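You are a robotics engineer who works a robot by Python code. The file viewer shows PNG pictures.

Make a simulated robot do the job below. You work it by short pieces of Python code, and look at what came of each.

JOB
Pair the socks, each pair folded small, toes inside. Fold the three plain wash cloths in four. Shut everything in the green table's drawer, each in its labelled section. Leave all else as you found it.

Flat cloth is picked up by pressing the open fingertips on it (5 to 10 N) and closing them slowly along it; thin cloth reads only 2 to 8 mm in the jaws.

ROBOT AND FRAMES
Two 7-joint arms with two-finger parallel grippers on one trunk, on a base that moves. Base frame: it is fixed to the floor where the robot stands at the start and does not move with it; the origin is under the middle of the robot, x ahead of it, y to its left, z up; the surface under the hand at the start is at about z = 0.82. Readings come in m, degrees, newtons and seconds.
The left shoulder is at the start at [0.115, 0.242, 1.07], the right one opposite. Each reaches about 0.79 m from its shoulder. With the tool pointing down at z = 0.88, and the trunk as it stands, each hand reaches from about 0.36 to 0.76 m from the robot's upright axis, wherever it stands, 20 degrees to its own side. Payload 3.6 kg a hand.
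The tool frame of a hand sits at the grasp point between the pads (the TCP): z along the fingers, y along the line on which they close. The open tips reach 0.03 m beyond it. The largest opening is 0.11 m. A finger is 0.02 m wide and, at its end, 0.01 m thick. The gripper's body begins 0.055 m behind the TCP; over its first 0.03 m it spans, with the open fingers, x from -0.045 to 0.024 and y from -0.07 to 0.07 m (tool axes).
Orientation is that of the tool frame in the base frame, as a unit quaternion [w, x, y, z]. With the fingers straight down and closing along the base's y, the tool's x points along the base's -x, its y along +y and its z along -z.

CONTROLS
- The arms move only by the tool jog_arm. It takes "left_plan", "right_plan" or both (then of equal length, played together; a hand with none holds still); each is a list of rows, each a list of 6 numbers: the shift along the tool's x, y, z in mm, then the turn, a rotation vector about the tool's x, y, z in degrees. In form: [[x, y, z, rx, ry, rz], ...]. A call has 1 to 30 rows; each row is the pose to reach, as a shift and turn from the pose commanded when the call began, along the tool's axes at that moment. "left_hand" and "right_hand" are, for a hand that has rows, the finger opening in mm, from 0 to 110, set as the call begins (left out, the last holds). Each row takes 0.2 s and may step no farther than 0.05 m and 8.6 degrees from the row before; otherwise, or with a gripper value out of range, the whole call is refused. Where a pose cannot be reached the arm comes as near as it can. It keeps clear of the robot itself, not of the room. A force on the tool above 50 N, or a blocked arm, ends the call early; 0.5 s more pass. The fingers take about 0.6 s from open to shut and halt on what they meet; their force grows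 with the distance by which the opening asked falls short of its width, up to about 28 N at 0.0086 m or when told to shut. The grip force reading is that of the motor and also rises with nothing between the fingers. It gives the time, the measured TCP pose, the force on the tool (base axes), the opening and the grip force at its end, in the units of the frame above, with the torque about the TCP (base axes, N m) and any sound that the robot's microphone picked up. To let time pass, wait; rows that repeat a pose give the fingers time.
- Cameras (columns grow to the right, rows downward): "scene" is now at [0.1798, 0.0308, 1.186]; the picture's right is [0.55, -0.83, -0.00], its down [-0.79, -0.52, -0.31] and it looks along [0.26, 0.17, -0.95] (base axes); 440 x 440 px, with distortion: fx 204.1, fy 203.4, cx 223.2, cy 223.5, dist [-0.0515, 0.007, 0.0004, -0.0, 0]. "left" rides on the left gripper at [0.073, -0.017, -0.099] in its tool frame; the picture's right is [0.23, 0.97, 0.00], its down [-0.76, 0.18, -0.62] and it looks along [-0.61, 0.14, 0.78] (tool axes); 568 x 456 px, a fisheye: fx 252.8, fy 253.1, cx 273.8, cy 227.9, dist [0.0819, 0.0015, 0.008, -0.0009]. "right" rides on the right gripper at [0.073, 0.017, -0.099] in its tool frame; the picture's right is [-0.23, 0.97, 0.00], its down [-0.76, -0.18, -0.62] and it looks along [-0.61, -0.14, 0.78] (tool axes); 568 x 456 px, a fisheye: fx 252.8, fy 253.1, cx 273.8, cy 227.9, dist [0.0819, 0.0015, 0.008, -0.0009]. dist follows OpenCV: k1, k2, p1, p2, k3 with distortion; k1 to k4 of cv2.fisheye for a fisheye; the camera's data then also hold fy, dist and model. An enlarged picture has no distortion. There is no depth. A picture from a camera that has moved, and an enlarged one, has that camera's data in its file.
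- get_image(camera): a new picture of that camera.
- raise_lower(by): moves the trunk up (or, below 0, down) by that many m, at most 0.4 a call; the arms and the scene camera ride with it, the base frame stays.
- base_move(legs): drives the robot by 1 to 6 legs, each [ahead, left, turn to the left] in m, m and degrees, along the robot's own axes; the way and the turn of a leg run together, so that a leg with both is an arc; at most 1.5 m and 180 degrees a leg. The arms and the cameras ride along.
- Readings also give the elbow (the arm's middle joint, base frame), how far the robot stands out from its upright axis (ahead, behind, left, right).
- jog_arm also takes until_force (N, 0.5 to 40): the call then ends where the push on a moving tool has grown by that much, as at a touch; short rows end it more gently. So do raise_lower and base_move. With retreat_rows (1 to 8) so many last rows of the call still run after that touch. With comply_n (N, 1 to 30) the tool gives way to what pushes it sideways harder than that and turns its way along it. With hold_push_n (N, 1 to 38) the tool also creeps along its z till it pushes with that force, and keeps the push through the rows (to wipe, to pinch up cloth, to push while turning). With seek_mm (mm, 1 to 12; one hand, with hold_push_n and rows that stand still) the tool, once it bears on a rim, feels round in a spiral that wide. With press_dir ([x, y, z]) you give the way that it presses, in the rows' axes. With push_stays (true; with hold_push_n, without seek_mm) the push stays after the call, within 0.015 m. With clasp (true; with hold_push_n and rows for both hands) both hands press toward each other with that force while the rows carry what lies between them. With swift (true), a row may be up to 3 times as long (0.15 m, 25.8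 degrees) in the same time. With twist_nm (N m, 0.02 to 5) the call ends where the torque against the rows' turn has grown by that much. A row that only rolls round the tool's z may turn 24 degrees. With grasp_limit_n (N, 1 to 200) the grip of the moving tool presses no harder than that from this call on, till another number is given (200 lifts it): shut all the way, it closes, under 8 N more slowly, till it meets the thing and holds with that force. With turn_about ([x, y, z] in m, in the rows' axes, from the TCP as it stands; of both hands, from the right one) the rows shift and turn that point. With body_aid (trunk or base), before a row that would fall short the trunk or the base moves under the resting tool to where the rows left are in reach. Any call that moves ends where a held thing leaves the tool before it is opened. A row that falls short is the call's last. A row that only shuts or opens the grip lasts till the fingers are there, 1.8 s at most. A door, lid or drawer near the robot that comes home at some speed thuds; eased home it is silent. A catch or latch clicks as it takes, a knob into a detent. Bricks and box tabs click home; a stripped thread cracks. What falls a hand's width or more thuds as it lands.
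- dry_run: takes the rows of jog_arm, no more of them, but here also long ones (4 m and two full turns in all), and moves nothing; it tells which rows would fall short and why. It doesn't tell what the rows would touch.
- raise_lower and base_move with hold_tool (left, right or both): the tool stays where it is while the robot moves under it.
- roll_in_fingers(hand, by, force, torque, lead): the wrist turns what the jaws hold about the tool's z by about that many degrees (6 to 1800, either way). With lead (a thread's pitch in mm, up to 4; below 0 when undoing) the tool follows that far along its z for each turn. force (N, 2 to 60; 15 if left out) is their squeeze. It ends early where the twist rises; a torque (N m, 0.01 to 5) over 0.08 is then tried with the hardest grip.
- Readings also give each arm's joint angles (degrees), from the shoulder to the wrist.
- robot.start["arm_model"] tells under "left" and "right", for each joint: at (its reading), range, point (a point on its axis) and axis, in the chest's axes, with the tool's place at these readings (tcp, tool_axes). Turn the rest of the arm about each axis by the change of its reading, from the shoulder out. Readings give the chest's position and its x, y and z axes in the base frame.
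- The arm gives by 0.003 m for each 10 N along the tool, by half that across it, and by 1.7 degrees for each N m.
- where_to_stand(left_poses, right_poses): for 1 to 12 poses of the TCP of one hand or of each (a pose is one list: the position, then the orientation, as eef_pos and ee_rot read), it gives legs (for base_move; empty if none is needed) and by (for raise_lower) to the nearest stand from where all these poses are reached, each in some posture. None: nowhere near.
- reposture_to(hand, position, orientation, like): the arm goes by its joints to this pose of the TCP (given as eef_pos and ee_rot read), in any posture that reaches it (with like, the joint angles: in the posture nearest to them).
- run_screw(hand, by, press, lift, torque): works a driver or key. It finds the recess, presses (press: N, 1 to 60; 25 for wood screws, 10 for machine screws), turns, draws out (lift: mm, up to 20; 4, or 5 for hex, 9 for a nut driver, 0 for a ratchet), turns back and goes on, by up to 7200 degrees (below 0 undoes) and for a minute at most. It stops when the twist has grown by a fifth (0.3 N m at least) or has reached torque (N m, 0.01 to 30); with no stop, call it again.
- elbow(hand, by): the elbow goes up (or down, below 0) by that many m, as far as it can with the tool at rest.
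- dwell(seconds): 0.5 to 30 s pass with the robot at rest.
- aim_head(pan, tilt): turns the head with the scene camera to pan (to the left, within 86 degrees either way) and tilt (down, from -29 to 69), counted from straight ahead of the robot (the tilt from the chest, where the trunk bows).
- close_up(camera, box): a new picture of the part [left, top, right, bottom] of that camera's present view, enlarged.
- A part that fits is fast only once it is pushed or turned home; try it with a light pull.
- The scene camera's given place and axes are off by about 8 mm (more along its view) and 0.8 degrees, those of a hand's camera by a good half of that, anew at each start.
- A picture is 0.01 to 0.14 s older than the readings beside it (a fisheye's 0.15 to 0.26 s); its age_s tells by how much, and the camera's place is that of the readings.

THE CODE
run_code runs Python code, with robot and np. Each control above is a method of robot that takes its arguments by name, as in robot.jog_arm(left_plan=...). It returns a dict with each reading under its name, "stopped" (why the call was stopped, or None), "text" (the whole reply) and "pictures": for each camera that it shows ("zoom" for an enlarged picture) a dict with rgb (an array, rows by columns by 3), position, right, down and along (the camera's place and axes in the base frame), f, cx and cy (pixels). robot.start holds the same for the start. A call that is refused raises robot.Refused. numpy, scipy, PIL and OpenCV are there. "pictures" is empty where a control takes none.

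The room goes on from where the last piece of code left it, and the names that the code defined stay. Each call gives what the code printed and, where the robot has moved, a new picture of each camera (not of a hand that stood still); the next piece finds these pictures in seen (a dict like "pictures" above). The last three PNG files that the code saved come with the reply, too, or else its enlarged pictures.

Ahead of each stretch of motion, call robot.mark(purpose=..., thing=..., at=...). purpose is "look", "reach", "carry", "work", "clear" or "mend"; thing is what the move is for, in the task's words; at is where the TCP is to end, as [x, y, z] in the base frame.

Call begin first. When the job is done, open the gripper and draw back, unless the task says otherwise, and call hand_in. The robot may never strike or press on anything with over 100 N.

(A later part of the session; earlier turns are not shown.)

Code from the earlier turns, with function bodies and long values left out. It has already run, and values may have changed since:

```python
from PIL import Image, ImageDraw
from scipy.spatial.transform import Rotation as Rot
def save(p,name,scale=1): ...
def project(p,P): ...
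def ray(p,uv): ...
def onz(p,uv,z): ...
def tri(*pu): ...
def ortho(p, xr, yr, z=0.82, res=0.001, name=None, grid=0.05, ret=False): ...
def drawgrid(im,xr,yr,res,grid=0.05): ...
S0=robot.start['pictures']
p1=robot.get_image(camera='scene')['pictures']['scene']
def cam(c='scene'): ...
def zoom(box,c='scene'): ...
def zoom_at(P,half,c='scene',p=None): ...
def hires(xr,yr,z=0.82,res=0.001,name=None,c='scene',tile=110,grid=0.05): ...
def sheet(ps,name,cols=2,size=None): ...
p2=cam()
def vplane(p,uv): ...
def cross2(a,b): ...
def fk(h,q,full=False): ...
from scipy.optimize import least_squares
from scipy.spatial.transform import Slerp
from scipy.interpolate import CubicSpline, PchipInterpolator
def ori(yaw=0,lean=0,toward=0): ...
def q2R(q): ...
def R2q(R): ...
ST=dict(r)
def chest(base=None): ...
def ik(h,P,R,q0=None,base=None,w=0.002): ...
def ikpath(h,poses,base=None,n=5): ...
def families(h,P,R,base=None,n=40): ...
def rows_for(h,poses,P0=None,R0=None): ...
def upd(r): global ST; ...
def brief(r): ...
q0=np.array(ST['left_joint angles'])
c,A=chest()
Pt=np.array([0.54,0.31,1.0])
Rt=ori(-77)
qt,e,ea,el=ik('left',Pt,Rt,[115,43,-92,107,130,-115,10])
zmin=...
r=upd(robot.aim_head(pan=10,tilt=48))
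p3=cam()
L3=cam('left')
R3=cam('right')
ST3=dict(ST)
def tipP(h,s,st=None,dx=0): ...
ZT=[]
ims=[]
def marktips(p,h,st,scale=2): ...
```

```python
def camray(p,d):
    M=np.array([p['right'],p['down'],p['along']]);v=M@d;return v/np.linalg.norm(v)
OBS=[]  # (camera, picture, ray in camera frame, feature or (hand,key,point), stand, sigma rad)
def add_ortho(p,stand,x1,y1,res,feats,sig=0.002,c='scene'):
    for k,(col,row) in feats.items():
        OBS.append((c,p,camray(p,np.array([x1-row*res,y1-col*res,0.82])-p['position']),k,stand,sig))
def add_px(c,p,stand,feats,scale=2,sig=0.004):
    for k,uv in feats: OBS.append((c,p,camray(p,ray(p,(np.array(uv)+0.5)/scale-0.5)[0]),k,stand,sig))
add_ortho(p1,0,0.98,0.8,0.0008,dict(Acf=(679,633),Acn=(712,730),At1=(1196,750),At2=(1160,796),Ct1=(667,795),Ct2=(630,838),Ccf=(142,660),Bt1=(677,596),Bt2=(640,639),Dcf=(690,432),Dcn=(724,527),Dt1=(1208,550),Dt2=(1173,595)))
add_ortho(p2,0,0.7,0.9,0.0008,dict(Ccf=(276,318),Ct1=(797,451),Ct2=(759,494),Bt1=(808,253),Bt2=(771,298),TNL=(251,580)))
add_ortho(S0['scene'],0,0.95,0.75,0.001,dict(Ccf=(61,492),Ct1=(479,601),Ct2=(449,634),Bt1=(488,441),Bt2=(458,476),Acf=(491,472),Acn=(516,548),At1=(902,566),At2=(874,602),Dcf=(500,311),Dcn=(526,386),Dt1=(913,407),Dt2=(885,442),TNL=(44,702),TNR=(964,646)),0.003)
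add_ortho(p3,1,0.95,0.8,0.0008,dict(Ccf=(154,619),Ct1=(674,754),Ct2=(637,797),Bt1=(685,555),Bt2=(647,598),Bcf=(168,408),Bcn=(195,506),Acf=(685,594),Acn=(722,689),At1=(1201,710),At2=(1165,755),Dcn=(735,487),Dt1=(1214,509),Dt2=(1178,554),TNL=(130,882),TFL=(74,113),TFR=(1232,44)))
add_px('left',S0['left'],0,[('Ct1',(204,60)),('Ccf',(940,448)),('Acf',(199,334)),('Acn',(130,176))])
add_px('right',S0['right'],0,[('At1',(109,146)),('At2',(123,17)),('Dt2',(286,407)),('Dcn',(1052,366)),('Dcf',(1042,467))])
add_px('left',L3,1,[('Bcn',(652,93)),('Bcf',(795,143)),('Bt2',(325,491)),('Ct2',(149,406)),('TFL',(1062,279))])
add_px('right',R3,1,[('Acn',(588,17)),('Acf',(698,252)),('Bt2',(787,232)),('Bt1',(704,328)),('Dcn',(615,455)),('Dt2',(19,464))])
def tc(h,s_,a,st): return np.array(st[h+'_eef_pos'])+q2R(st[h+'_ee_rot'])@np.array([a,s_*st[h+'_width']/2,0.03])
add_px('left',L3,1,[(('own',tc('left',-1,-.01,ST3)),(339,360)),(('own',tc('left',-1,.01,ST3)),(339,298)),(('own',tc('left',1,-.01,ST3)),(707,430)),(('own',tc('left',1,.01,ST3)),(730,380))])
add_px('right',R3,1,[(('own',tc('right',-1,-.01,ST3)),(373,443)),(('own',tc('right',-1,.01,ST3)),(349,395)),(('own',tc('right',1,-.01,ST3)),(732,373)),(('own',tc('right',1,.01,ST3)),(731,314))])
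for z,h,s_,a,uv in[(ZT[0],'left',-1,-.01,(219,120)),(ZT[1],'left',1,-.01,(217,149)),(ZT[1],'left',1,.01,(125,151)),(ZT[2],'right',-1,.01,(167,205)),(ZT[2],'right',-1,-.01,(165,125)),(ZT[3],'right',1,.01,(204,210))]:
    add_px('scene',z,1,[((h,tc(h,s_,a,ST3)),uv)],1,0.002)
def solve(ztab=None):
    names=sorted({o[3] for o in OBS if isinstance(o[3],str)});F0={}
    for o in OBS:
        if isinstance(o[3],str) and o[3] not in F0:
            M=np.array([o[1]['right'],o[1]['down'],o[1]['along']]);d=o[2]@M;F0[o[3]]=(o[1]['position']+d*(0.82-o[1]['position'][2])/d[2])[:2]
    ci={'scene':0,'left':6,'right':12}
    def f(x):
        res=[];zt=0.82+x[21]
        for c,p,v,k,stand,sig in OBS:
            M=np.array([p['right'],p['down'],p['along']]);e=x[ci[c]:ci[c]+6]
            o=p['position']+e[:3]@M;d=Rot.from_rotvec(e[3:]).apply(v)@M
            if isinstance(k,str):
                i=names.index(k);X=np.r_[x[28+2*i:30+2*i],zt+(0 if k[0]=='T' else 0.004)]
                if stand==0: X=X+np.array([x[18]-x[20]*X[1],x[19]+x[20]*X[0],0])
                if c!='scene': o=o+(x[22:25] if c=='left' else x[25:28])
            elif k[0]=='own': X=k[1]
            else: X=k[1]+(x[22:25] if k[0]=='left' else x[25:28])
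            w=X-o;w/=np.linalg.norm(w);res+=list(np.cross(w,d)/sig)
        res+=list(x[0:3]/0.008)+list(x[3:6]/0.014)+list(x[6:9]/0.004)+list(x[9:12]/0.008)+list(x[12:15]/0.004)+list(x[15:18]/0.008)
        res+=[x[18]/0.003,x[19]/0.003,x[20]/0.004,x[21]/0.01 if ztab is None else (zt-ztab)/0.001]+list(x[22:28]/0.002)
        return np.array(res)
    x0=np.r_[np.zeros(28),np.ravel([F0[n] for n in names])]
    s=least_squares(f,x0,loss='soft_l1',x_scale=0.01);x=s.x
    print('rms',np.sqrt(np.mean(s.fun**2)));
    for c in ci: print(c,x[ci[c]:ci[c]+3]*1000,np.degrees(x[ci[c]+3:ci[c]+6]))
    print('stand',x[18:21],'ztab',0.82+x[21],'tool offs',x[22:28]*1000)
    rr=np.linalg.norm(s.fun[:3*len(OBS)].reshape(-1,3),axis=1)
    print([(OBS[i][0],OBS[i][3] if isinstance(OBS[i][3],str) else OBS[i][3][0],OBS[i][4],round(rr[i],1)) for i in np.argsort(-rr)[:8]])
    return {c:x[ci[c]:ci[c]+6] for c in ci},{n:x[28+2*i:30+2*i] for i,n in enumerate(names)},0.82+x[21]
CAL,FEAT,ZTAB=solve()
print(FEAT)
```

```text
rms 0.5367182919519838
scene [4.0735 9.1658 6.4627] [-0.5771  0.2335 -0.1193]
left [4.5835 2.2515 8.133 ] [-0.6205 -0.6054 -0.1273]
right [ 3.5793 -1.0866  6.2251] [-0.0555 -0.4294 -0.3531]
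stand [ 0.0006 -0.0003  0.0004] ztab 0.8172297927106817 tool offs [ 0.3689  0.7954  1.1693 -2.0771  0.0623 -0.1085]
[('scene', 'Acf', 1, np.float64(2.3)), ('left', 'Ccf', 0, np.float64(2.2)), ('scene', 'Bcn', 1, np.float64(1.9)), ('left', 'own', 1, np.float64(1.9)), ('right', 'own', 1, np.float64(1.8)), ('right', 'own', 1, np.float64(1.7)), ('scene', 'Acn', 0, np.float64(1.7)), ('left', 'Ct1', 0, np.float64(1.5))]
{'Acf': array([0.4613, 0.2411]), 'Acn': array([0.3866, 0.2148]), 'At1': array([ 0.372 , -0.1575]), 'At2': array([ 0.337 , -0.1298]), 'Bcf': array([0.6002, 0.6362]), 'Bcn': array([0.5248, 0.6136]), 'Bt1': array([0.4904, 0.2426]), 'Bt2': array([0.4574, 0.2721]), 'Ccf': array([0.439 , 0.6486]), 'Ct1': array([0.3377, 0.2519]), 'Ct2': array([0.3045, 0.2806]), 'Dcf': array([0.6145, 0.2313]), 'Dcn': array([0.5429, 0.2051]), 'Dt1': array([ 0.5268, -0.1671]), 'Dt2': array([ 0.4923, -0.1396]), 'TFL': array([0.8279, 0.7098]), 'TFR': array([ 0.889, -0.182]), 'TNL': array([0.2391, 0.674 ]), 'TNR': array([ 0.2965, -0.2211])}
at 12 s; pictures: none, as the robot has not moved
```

```python
def fix(p,c):
    p=dict(p);M=np.array([p['right'],p['down'],p['along']]);e=CAL[c]
    p['position']=np.array(p['position'])+e[:3]@M;M2=Rot.from_rotvec(e[3:]).as_matrix().T@M
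    p['right'],p['down'],p['along']=M2;return p
def cam(c='scene'): return fix(robot.get_image(camera=c)['pictures'][c],c)
def zoom(box,c='scene'): return fix(robot.close_up(camera=c,box=[int(round(b)) for b in box])['pictures']['zoom'],c)
def cur(h): return np.array(ST[h+'_eef_pos'],float),q2R(ST[h+'_ee_rot'])
def plan(ways,v=0.22,w=38,T=None,ease=True):
    """ways: {hand:[(P,R),..]} -> {hand:[(P,R) per row]}; waypoints of both hands are passed together"""
    n=max(len(x) for x in ways.values());W={}
    for h,x in ways.items():
        L=[cur(h)]
        for P,R in x: L.append((L[-1][0] if P is None else np.array(P,float),L[-1][1] if R is None else R))
        while len(L)<n+1: L.append(L[-1])
        W[h]=L
    d=[max(1e-3,max(max(np.linalg.norm(L[i+1][0]-L[i][0])/v,np.degrees(Rot.from_matrix(L[i][1].T@L[i+1][1]).magnitude())/w) for L in W.values())) for i in range(n)]
    s=np.r_[0,np.cumsum(d)];N=max(1,int(np.ceil((T or s[-1]+(0.3 if ease else 0))/0.2)))
    F={h:(PchipInterpolator(s,np.array([a for a,b in L])),Slerp(s,Rot.from_matrix([b for a,b in L]))) for h,L in W.items()}
    while True:
        vel=np.ones(N)
        if ease and N>=3:
            vel[0]=0.55;vel[-1]=0.35
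            if N>=6: vel[-2]=0.75
        u=np.minimum(np.cumsum(vel)/vel.sum()*s[-1],s[-1])
        out={h:[(fp(t),fr(t).as_matrix()) for t in u] for h,(fp,fr) in F.items()};ok=True
        for h,L in out.items():
            LL=[cur(h)]+L
            for a,b in zip(LL,LL[1:]):
                if np.linalg.norm(a[0]-b[0])>0.0485 or np.degrees(Rot.from_matrix(a[1].T@b[1]).magnitude())>8.3: ok=False
        if ok: return out
        N+=1
def check(pl):
    ok=True
    for h,L in pl.items():
        idx=sorted(set(np.linspace(0,len(L)-1,min(len(L),30)).round().astype(int)))
        t=robot.dry_run(**{h+'_plan':rows_for(h,[L[i] for i in idx])})['text']
        if 'every row is in reach' not in t: print(h,t);ok=False
    return ok
def run(pl,lh=None,rh=None,hold=0,quiet=False,**kw):
    pl={h:list(L)+[L[-1]]*hold for h,L in pl.items()};N=len(next(iter(pl.values())));k=int(np.ceil(N/30));m=int(np.ceil(N/k))
    for i in range(0,N,m):
        a={h+'_plan':rows_for(h,L[i:i+m]) for h,L in pl.items()}
        if lh is not None: a['left_hand']=lh
        if rh is not None: a['right_hand']=rh
        r=upd(robot.jog_arm(**a,**kw))
        if r.get('stopped'): break
    if not quiet or r.get('stopped'): brief(r)
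    return r
def go(left=None,right=None,lh=None,rh=None,v=0.22,w=38,T=None,hold=0,chk=True,ease=True,**kw):
    pl=plan({h:x for h,x in(('left',left),('right',right)) if x},v,w,T,ease)
    if chk and not check(pl): raise RuntimeError('out of reach')
    return run(pl,lh,rh,hold,**kw)
def still(hands,n,lh=None,rh=None,quiet=False,**kw):
    a={h+'_plan':[[0]*6]*n for h in hands}
    if lh is not None: a['left_hand']=lh
    if rh is not None: a['right_hand']=rh
    r=upd(robot.jog_arm(**a,**kw))
    if not quiet or r.get('stopped'): brief(r)
    return r
def overlay(im,xr,yr,res,name,pts=(),polys=(),grid=0.05):
    I=drawgrid(im,xr,yr,res,grid);D=ImageDraw.Draw(I);f=lambda p:((yr[1]-p[1])/res,(xr[1]-p[0])/res)
    for p in pts: c,r_=f(p);D.ellipse([c-4,r_-4,c+4,r_+4],outline=(255,0,0),width=2)
    for pl in polys: D.line([f(p) for p in list(pl)+[pl[0]]],fill=(0,0,255),width=1)
    I.save(name)
XR,YR,RES=(0.22,0.92),(-0.24,0.74),0.0008
H4=hires(XR,YR,z=0.821,res=RES)
uleg=np.array([0.283,-0.959]);ufoot=np.array([-0.59,-0.807])
def grips(n):
    F=FEAT
    cf=F[n+'cf'];cm=cf+np.array([-0.959,-0.283])*0.0395
    tm=(F[n+'t1']+F[n+'t2'])/2
    return cm+uleg*0.028,tm-ufoot*0.042
G={n:grips(n) for n in 'ABCD'};print(G,{n:np.linalg.norm(G[n][0]-G[n][1]) for n in G})
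overlay(H4,XR,YR,RES,'h4.png',[p for g in G.values() for p in g])
```

```text
{'A': (array([0.4313, 0.2031]), array([ 0.3793, -0.1098])), 'B': (array([0.5702, 0.5981]), array([0.4987, 0.2913])), 'C': (array([0.409 , 0.6106]), array([0.3458, 0.3001])), 'D': (array([0.5845, 0.1933]), array([ 0.5343, -0.1195]))} {'A': np.float64(0.31717554664304515), 'B': np.float64(0.31508840356321866), 'C': np.float64(0.3168065847420047), 'D': np.float64(0.31676953602594915)}
at 12 s; pictures: h4.png
```

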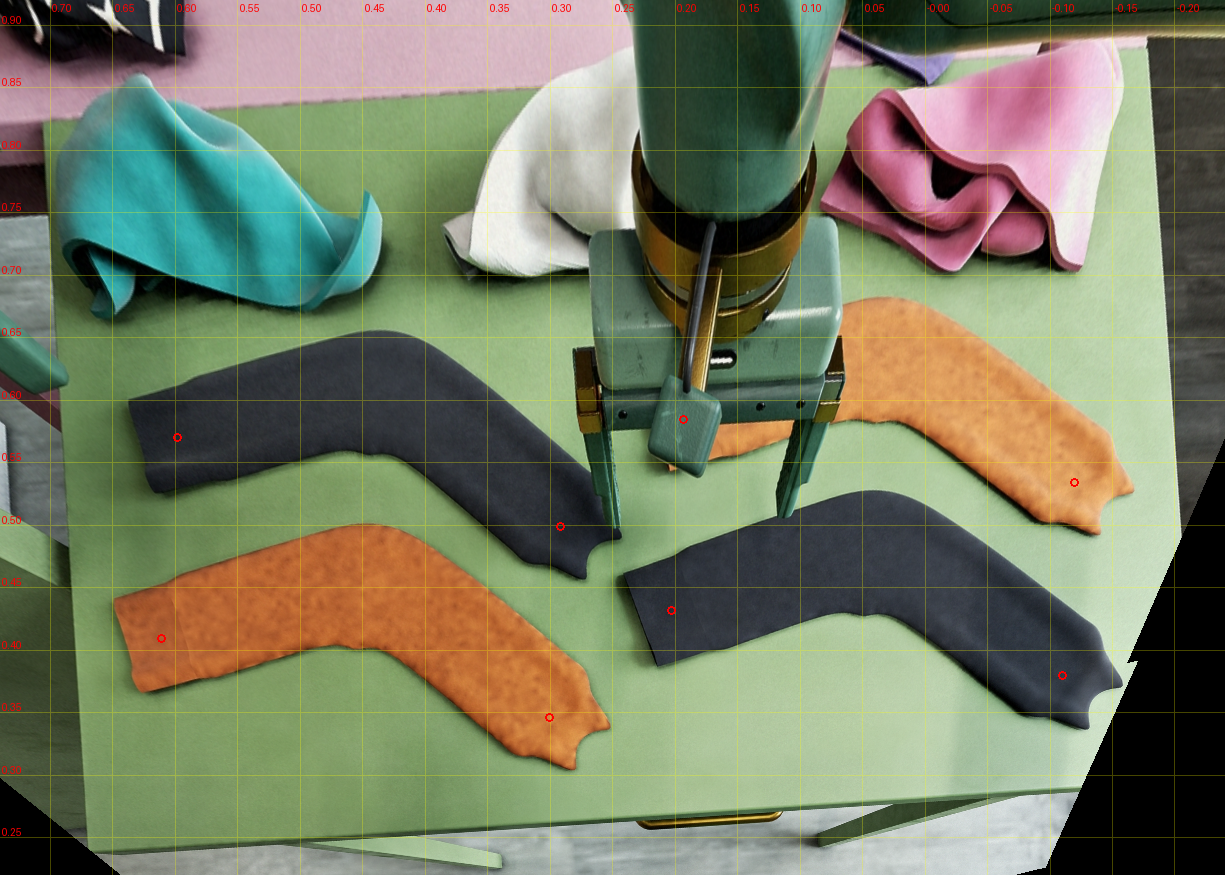

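```python
RL=ori(-73.6);RR=ori(-126.2)
gl,gr=G['B']
robot.mark(purpose='reach',thing='far dark sock',at=[*gl,0.851])
r=go(left=[([*gl,0.90],RL),([*gl,0.860],RL)],right=[([*gr,0.90],RR),([*gr,0.860],RR)],lh=45,rh=45)
r=still(['left','right'],6,hold_push_n=6)
p=cam();sheet([zoom_at([*gl,0.83],22,p=p),zoom_at([*gr,0.83],28,p=p)],'z.png')
```

```text
t=16.5 
 L P[0.5703, 0.5982, 0.8607] F[-0.6, -0.1, 0.1] w0.0445 g0.0 q[100, 53, -86, 77, 122, -109, -18] el[0.29, 0.67, 1.05]
 R P[0.4983, 0.2915, 0.8599] F[-0.2, -0.1, 0.1] w0.0456 g0.0 q[98, -3, -84, 76, -137, 116, -11] el[0.43, 0.01, 1.03]
 left joints allow a turn about the tool's z of: [160.0, -200.0] | right joints allow a turn about the tool's z of: [190.0, -170.0]
t=17.9 
 L P[0.5701, 0.5984, 0.8505] F[0.8, 0.2, 3.4] w0.0445 g0.1 q[99, 53, -86, 77, 121, -107, -19] el[0.29, 0.67, 1.05]
 R P[0.4982, 0.2911, 0.8512] F[0.3, -0.8, 8.3] w0.0454 g0.0 q[97, -3, -85, 76, -138, 114, -10] el[0.43, 0.01, 1.03]
 left joints allow a turn about the tool's z of: [160.0, -200.0] | right joints allow a turn about the tool's z of: [190.0, -170.0]
at 18 s; pictures: scene, right, left, z.png
```

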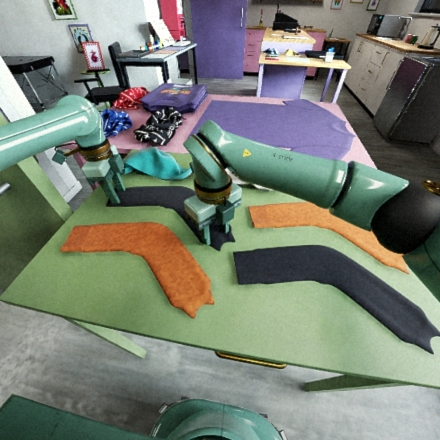

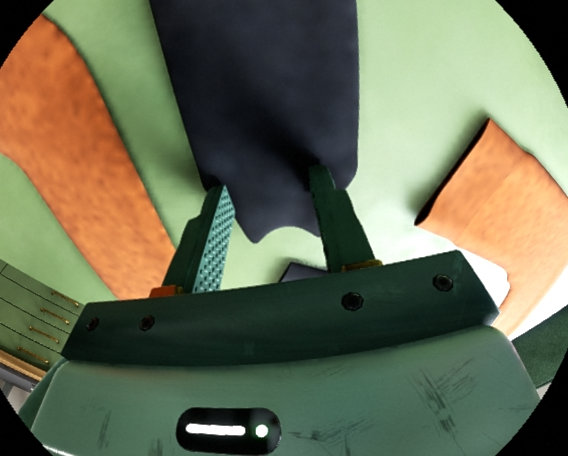

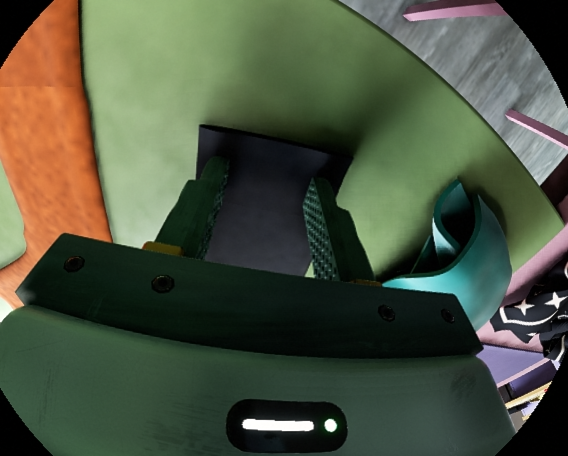

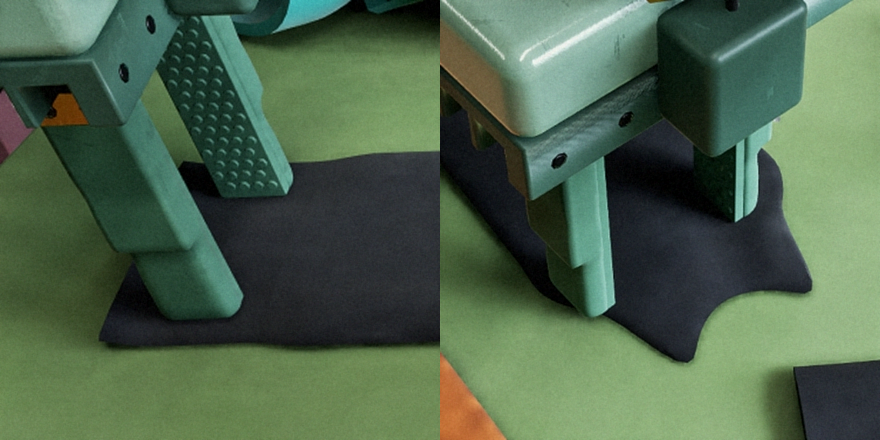

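```python
robot.mark(purpose='work',thing='far dark sock, pinch up',at=[*gl,0.851])
r=still(['left','right'],2,hold_push_n=7,quiet=True)
r=still(['left','right'],6,lh=0,rh=0,hold_push_n=7,grasp_limit_n=25)
p=cam();sheet([zoom_at([*gl,0.83],22,p=p),zoom_at([*gr,0.83],28,p=p)],'z.png')
```

```text
t=21.1 
 L P[0.5703, 0.5979, 0.8504] F[-1.3, -1.1, 6.8] w0.0038 g28.5 q[99, 53, -85, 77, 120, -107, -19] el[0.29, 0.67, 1.05]
 R P[0.4978, 0.2912, 0.8513] F[0.2, -0.3, 7.4] w0.0036 g27.1 q[97, -3, -84, 76, -138, 114, -10] el[0.43, 0.01, 1.03]
 left joints allow a turn about the tool's z of: [160.0, -200.0] | right joints allow a turn about the tool's z of: [190.0, -170.0]
at 21 s; pictures: scene, right, left, z.png
```

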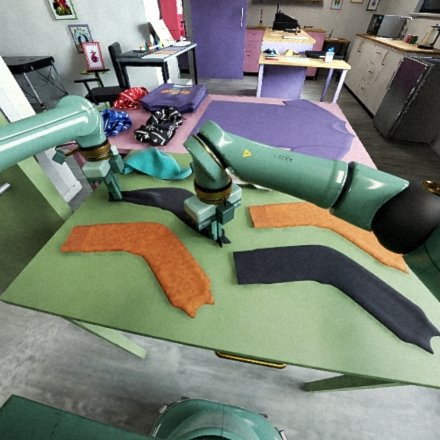

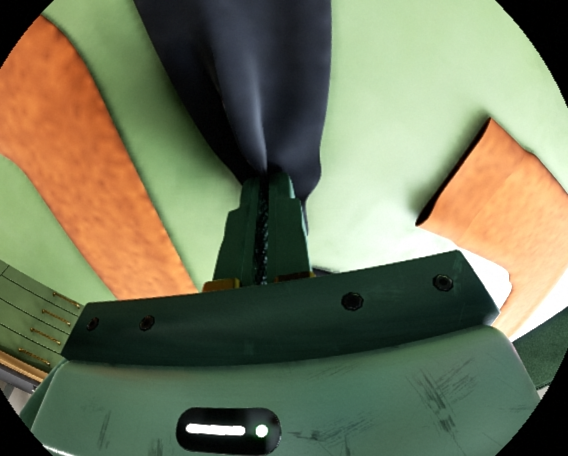

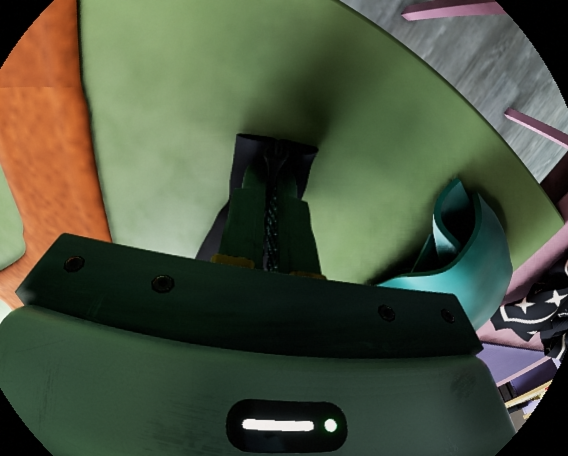

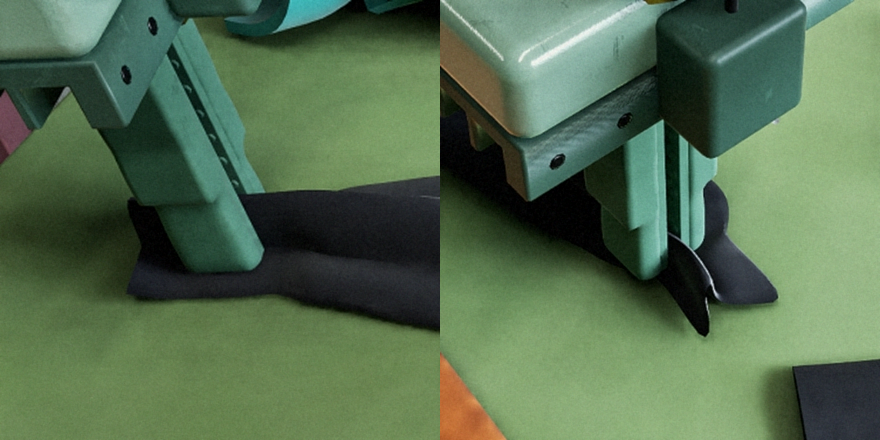

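```python
al,ar=G['A'];nrm=np.array([0.986,-0.164])
dyaw=np.degrees(np.arctan2(*(gl-gr))-np.arctan2(*(al-ar)));print('turn',dyaw)
RL2=ori(-73.6+dyaw);RR2=ori(-126.2+dyaw)
robot.mark(purpose='carry',thing='far dark sock onto its mate',at=[*al,0.856])
r=go(left=[([*(gl+nrm*0.015),0.93],RL),([*(gl+nrm*0.02+[0,-0.05]),1.01],RL),([*(al+nrm*0.075),1.01],RL2)],
     right=[([*(gr+nrm*0.015),0.93],RR),([*(gr+nrm*0.02+[0,-0.05]),1.01],RR),([*(ar+nrm*0.075),1.01],RR2)],v=0.17)
p=cam();save(zoom([200,110,440,350]),'z.png',2)
```

```text
turn 3.6778499778571776
left left hand would fall short: row 13, 14, 15, 16, 17, 18 (row 13: the arm would meet the other arm; short by 0.013 m and 0.0 degrees; the last pose is in reach with the trunk moved by -0.1 m; with body_aid the robot looks for a place from which the rows are in reach)
Traceback (most recent call last):
  File "code19", line 6, in <module>
    r=go(left=[([*(gl+nrm*0.015),0.93],RL),([*(gl+nrm*0.02+[0,-0.05]),1.01],RL),([*(al+nrm*0.075),1.01],RL2)],
  File "code16", line 52, in go
    if chk and not check(pl): raise RuntimeError('out of reach')
                              ^^^^^^^^^^^^^^^^^^^^^^^^^^^^^^^^^^
RuntimeError: out of reach
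at 21 s; pictures: scene
```

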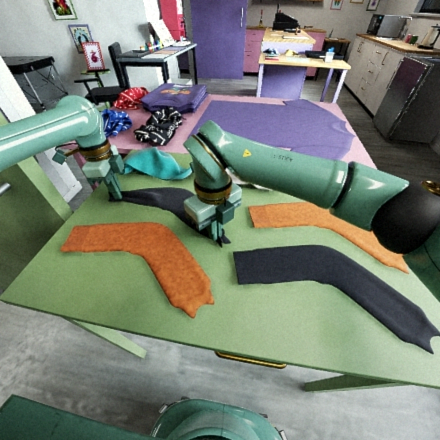

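```python
def check(pl):
    N=len(next(iter(pl.values())));idx=sorted(set(np.linspace(0,N-1,min(N,30)).round().astype(int)))
    t=robot.dry_run(**{h+'_plan':rows_for(h,[L[i] for i in idx]) for h,L in pl.items()})['text']
    if 'fall short' in t: print(t);return False
    return True
_brief=brief
def brief(r):
    r=dict(r);r['text']='\n'.join(l for l in r['text'].split('\n') if 'joints allow' not in l);_brief(r)
robot.mark(purpose='carry',thing='far dark sock onto its mate',at=[*al,0.856])
r=go(left=[([*(gl+nrm*0.015),0.93],RL),([*(gl+nrm*0.02+[0,-0.05]),1.01],RL),([*(al+nrm*0.075),1.01],RL2)],
     right=[([*(gr+nrm*0.015),0.93],RR),([*(gr+nrm*0.02+[0,-0.05]),1.01],RR),([*(ar+nrm*0.075),1.01],RR2)],v=0.17)
p=cam();save(zoom([200,110,440,350]),'z.png',2)
```

```text
t=25.3 
 L P[0.5067, 0.1903, 1.006] F[-0.4, -0.4, 0.2] w0.0038 g27.5 q[126, 6, -94, 81, 147, -112, 38] el[0.39, 0.45, 1.18]
 R P[0.4546, -0.1219, 1.0079] F[0.1, 0.2, -0.3] w0.0036 g27.9 q[123, 70, -86, 117, -124, 134, -53] el[0.27, -0.33, 1.11]
at 25 s; pictures: scene, right, left, z.png
```

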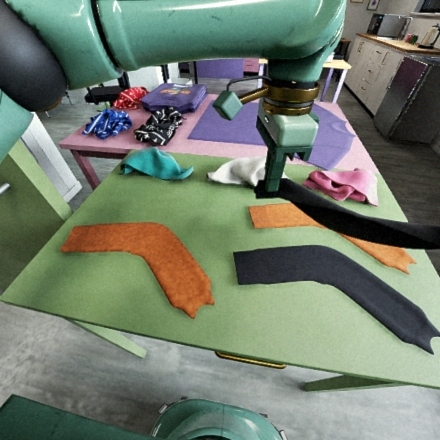

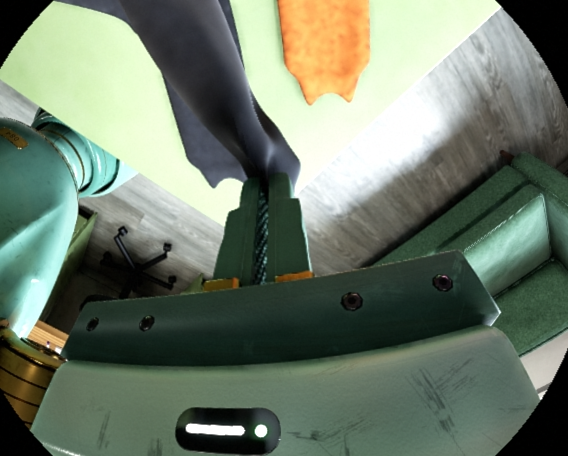

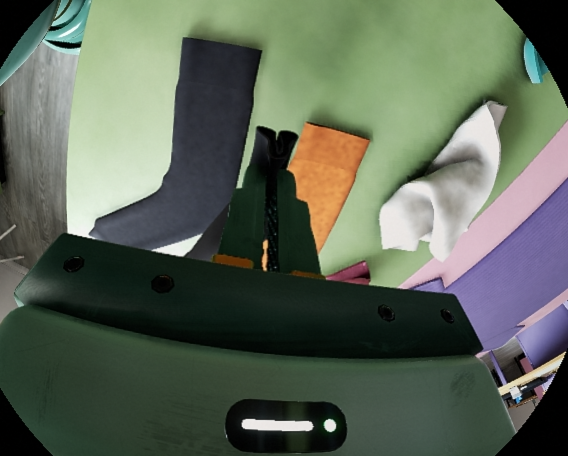

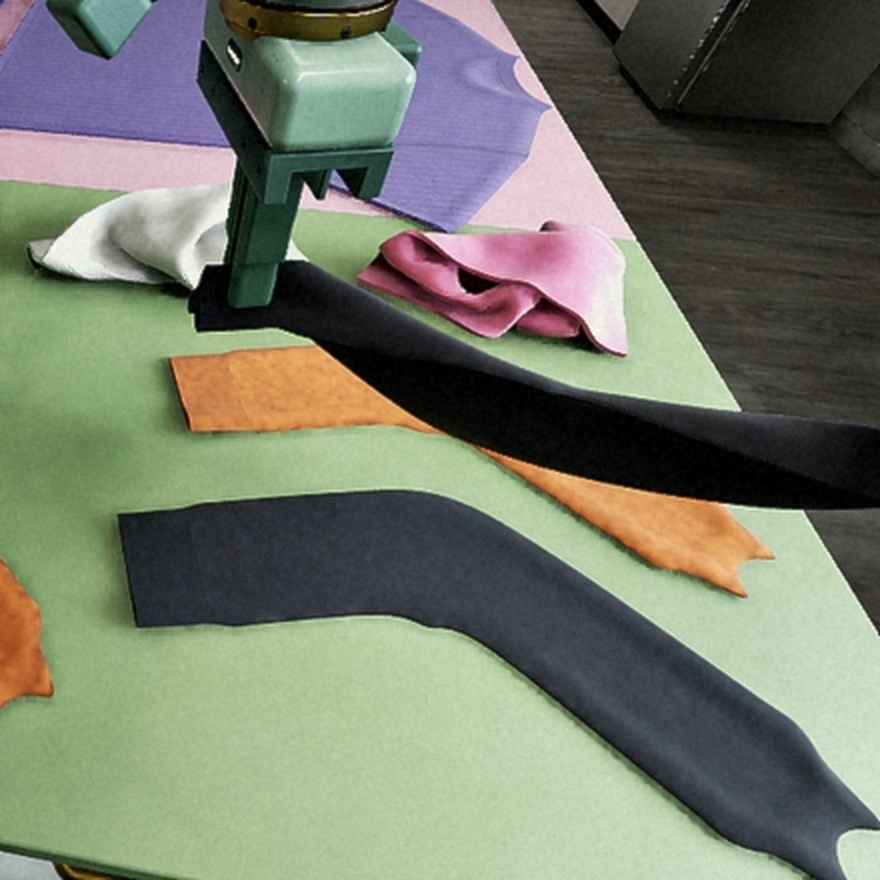

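```python
upd(robot.aim_head(pan=-6,tilt=50))
ZS=0.851
arc=[(0.082,0.11),(0.05,0.075),(0.022,0.043),(0.004,0.018)]
r=go(left=[([*(al+nrm*o),ZS+h],RL2) for o,h in arc],right=[([*(ar+nrm*o),ZS+h],RR2) for o,h in arc],v=0.10)
H=hires((0.25,0.72),(-0.22,0.32),z=0.823,res=0.0006);overlay(H,(0.25,0.72),(-0.22,0.32),0.0006,'h.png',[FEAT[k] for k in('Acf','Acn','At1','At2')])
```

```text
t=28.8 
 L P[0.4346, 0.2029, 0.8693] F[-0.6, 0.0, 0.0] w0.0038 g27.6 q[113, 12, -100, 106, 124, -96, 48] el[0.4, 0.49, 1.11]
 R P[0.3837, -0.1109, 0.8694] F[0.0, -0.1, -0.2] w0.0036 g27.9 q[100, 80, -88, 139, -127, 108, -30] el[0.22, -0.35, 1.07]
at 29 s; pictures: scene, right, left, h.png
```

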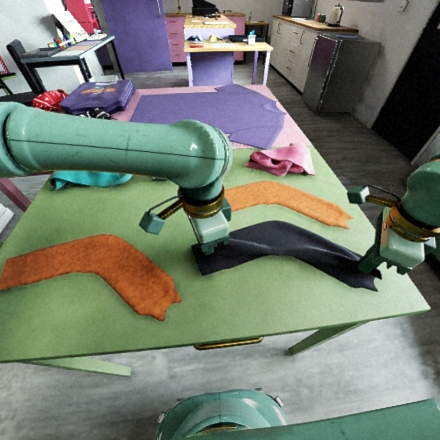

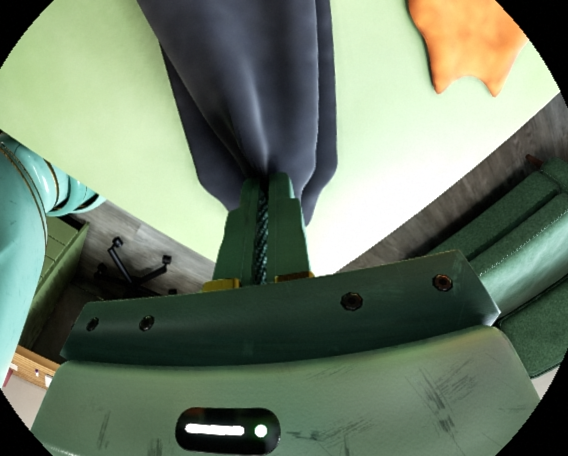

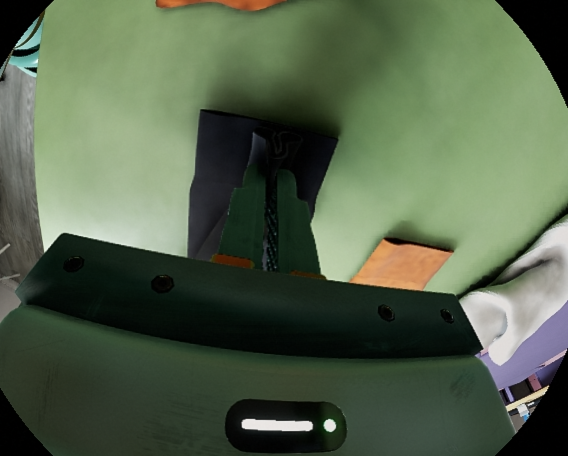

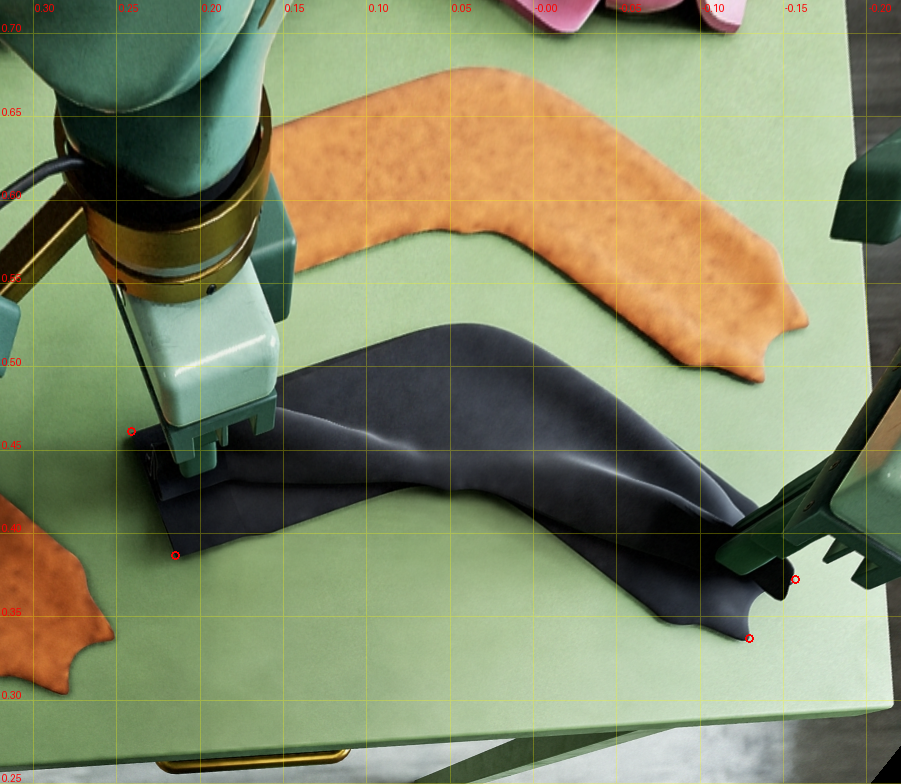

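```python
r=go(left=[([*al,0.8545],RL2)],right=[([*ar,0.855],RR2)],v=0.05)
r=still(['left','right'],4,lh=48,rh=48)
p=cam();sheet([zoom_at([*al,0.83],30,p=p),zoom_at([*ar,0.83],36,p=p)],'z.png')
```

```text
t=30.2 
 L P[0.4312, 0.2029, 0.8546] F[-0.4, 0.3, 0.8] w0.0038 g28.4 q[111, 12, -101, 106, 121, -95, 49] el[0.4, 0.49, 1.1]
 R P[0.379, -0.11, 0.8552] F[0.7, -0.1, 1.0] w0.0036 g28.3 q[98, 81, -89, 140, -128, 105, -29] el[0.22, -0.35, 1.06]
t=31.6 
 L P[0.4314, 0.2027, 0.8546] F[-0.4, -0.1, 0.0] w0.0477 g0.0 q[111, 12, -101, 106, 121, -95, 48] el[0.4, 0.48, 1.1]
 R P[0.3788, -0.1101, 0.8547] F[0.6, 0.2, 1.0] w0.0479 g0.1 q[98, 81, -89, 140, -128, 105, -29] el[0.22, -0.35, 1.06]
at 32 s; pictures: scene, right, left, z.png
```

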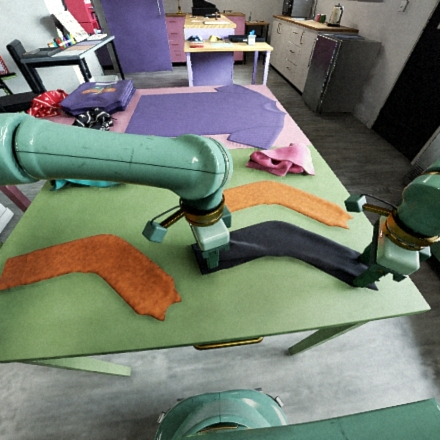

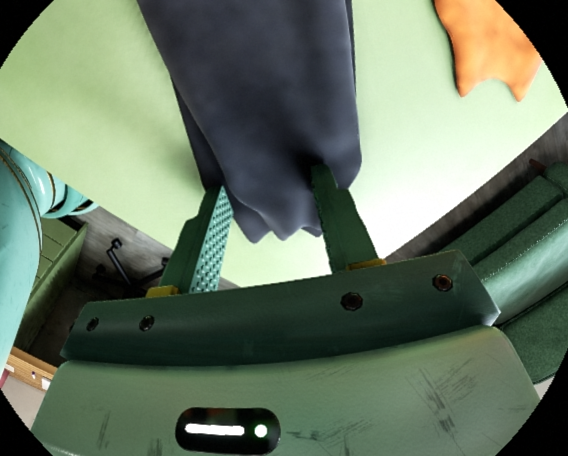

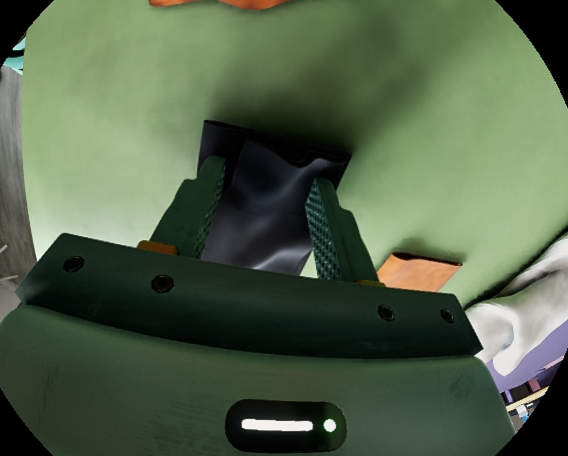

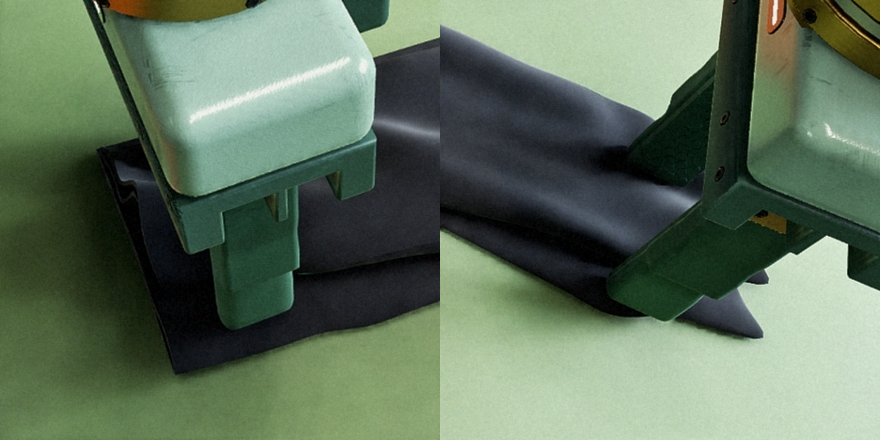

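```python
T0=(FEAT['At1']+FEAT['At2'])/2;uin=-ufoot
pt=T0+uin*0.036
Rp=ori(-216.2)
robot.mark(purpose='reach',thing='dark pair, toes',at=[*pt,0.853])
r=go(left=[([*al,0.875],RL2),([0.42,0.27,0.91],ori(-30)),([0.41,0.32,0.92],ori(16.4))],
     right=[([*ar,0.872],RR2),([*pt,0.876],ori(-170)),([*pt,0.868],Rp)],rh=None,quiet=True)
r=still(['right'],2,rh=32)
XA,YA=(0.28,0.60),(-0.22,0.30)
H=hires(XA,YA,z=0.824,res=0.0005);overlay(H,XA,YA,0.0005,'h.png',[FEAT[k] for k in('Acf','Acn','At1','At2')])
save(zoom([140,60,420,300],'right'),'z.png',1.5)
```

```text
t=36.6 
 L P[0.41, 0.3206, 0.9189] F[-0.5, -0.2, -0.2] w0.0477 g0.1 q[136, 31, -116, 124, 131, -81, 119] el[0.33, 0.58, 1.21]
 R P[0.3766, -0.1148, 0.8681] F[0.3, -0.1, 0.0] w0.0319 g0.0 q[91, 82, -78, 140, -128, 110, 62] el[0.21, -0.35, 1.06]
at 37 s; pictures: scene, right, left, h.png, z.png
```

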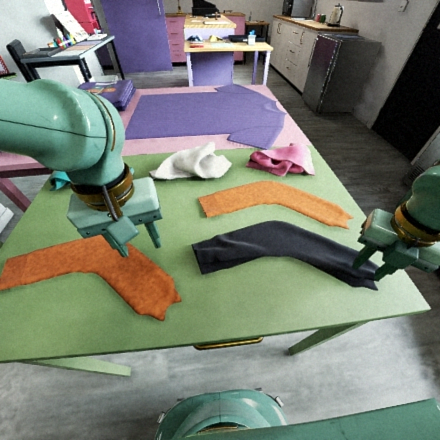

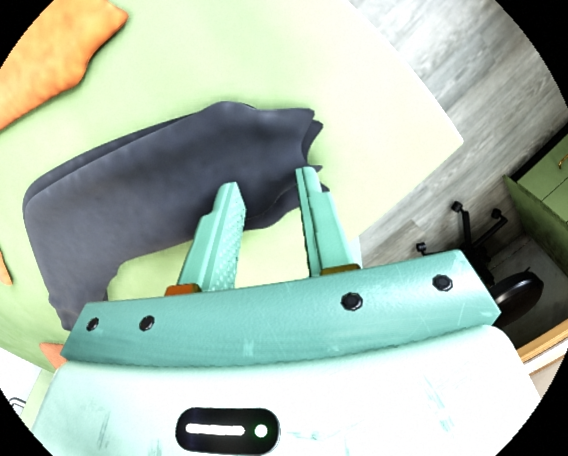

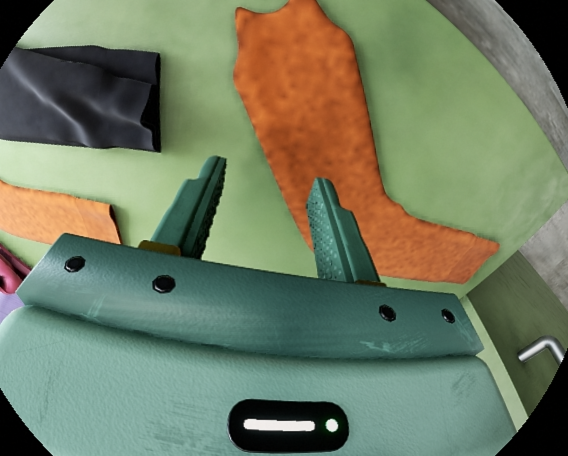

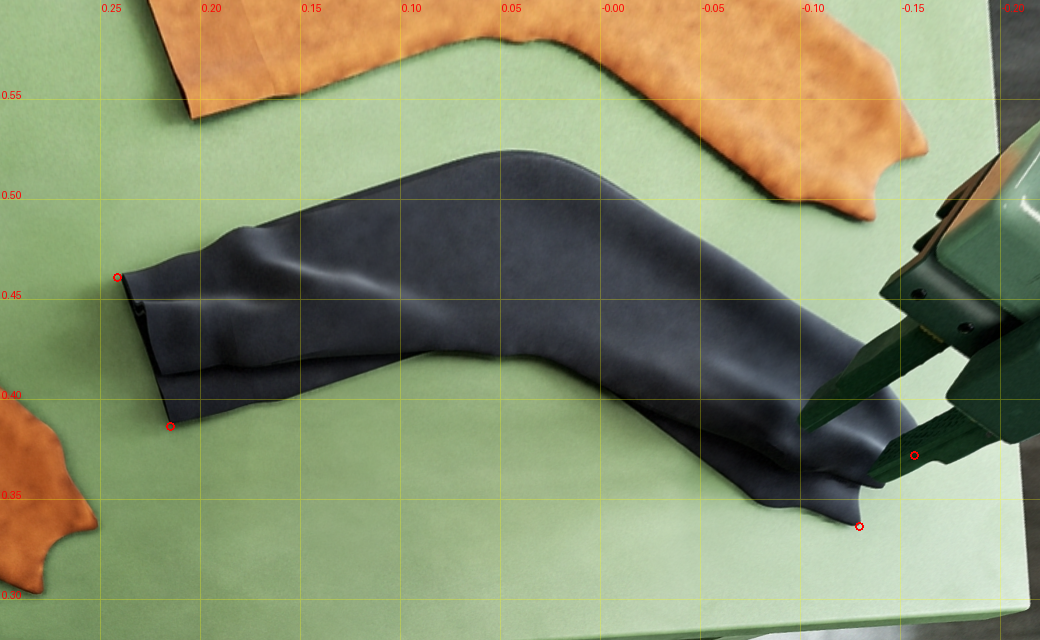

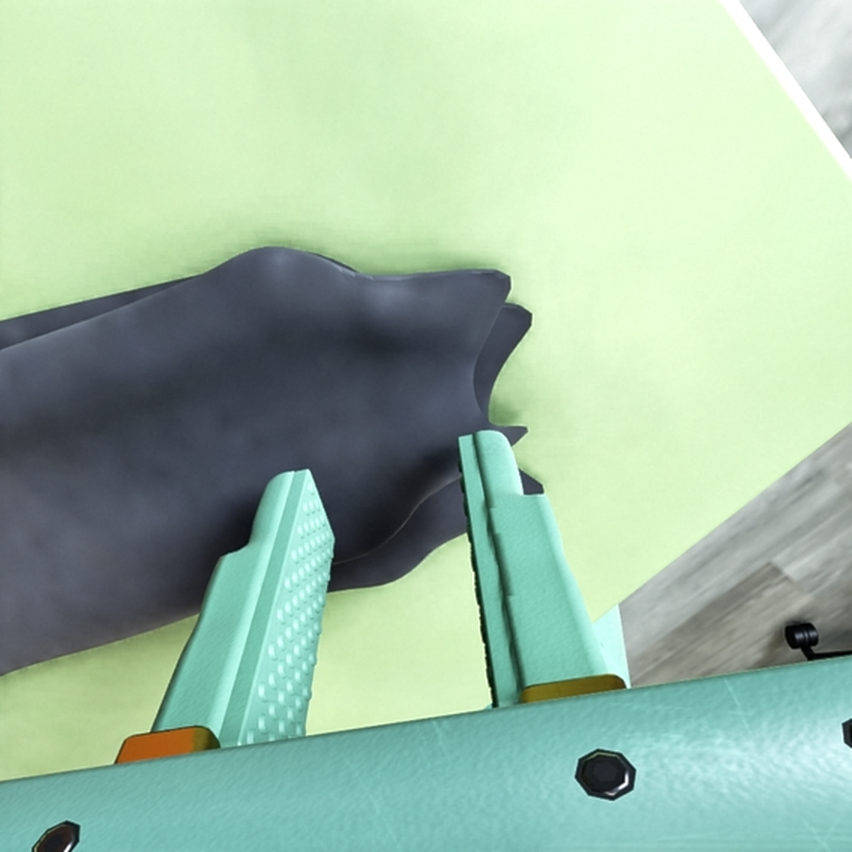

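```python
def pinch(hands,F=7,limit=25,n0=5,n1=5,**kw):
    still(hands,n0,hold_push_n=F,quiet=True)
    for k in range(3):
        if all(np.dot(ST[h+'_force'],-q2R(ST[h+'_ee_rot'])[:,2])>0.6*F for h in hands): break
        still(hands,3,hold_push_n=F,quiet=True)
    print('pressed',[(ST[h+'_eef_pos'],ST[h+'_force']) for h in hands])
    return still(hands,n1,lh=0 if 'left' in hands else None,rh=0 if 'right' in hands else None,hold_push_n=F,grasp_limit_n=limit,**kw)
pt=T0+uin*0.039+np.array([0.807,-0.59])*0.004
r=go(right=[([*pt,0.859],Rp)],v=0.08,quiet=True)
robot.mark(purpose='work',thing='dark pair, pinch up the toes',at=[*pt,0.853])
r=pinch(['right'],F=8)
p=cam();sheet([zoom([170,70,390,290],'right'),zoom_at([*pt,0.83],40,p=p)],'z.png',size=620)
```

```text
pressed [([0.3803, -0.1139, 0.8537], [0.3, -1.1, 7.3])]
t=41.1 
 L P[0.4095, 0.3209, 0.9191] F[-0.6, -0.1, -0.4] w0.0477 g0.1 q[136, 31, -116, 124, 131, -81, 119] el[0.33, 0.58, 1.21]
 R P[0.3805, -0.1136, 0.8538] F[-0.9, 0.1, 9.0] w0.0038 g28.0 q[88, 82, -79, 139, -130, 106, 63] el[0.21, -0.35, 1.06]
at 41 s; pictures: scene, right, z.png
```

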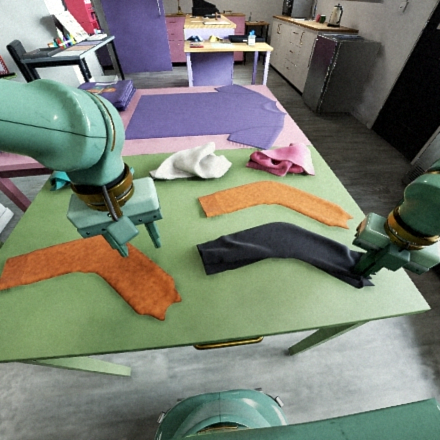

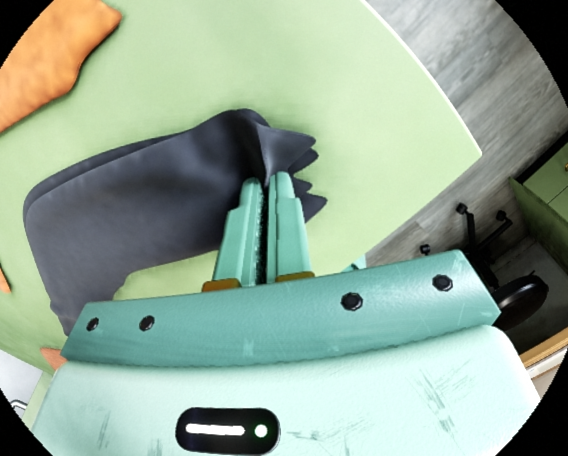

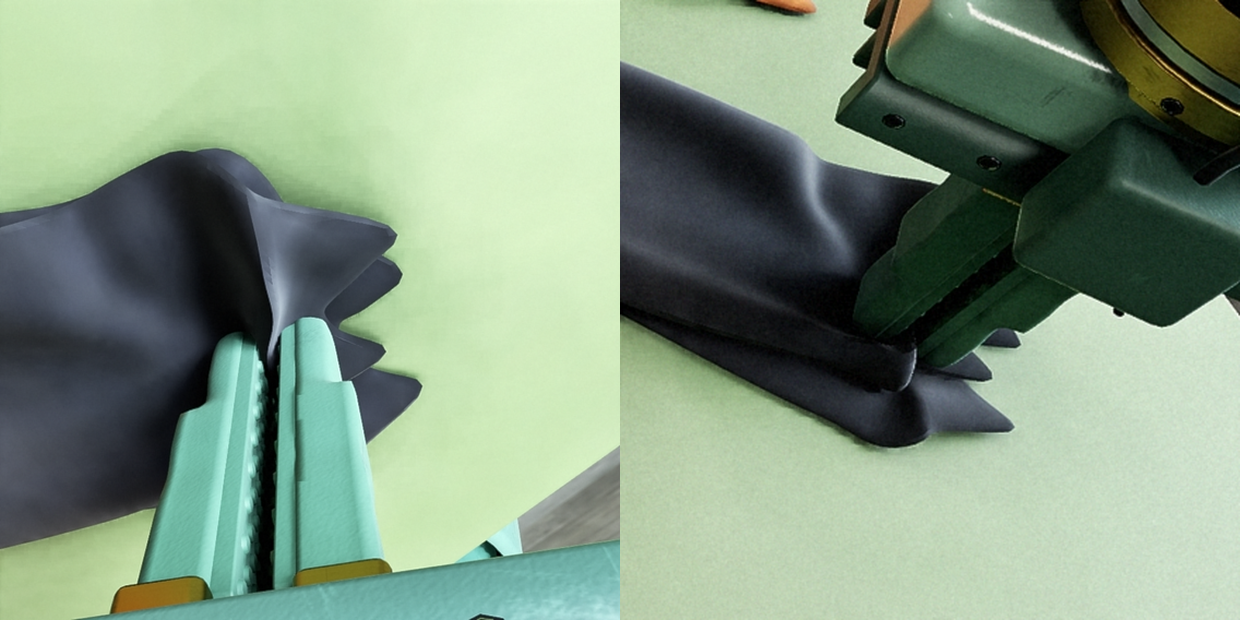

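```python
def tip2tcp(Pt,R): return np.array(Pt,float)-R[:,2]*0.03
def tipnow(h): P,R=cur(h);return P+R[:,2]*0.03
def pitched(R,u,deg):
    """swing the top of the hand toward horizontal direction u (fingers point back)"""
    ax=np.array([-u[1],u[0],0.]);ax/=np.linalg.norm(ax);return Rot.from_rotvec(ax*np.radians(deg)).as_matrix()@R
def yawed(R,deg): return Rot.from_euler('z',deg,degrees=True).as_matrix()@R
t0=tipnow('right');u3=np.r_[uin,0]
way=[]
for a,h,pi in[(0.010,0.020,6),(0.036,0.036,17),(0.062,0.028,28),(0.074,0.015,35)]:
    R=pitched(Rp,uin,pi);way.append((tip2tcp(t0+u3*a+[0,0,h],R),R))
robot.mark(purpose='work',thing='dark pair, fold the toes in',at=way[-1][0].tolist())
r=go(right=way,v=0.08,w=25)
p=cam();sheet([zoom([130,30,410,310],'right'),zoom_at([0.43,-0.05,0.83],55,p=p)],'z.png',size=620)
```

```text
t=43.3 
 L P[0.4099, 0.3207, 0.9192] F[-0.3, 0.1, -0.3] w0.0477 g0.2 q[137, 31, -116, 124, 132, -81, 119] el[0.33, 0.58, 1.21]
 R P[0.4344, -0.0396, 0.8602] F[-0.1, -0.2, 0.3] w0.0036 g28.0 q[111, 39, -108, 110, -132, 140, 57] el[0.39, -0.21, 1.09]
at 44 s; pictures: scene, right, z.png
```

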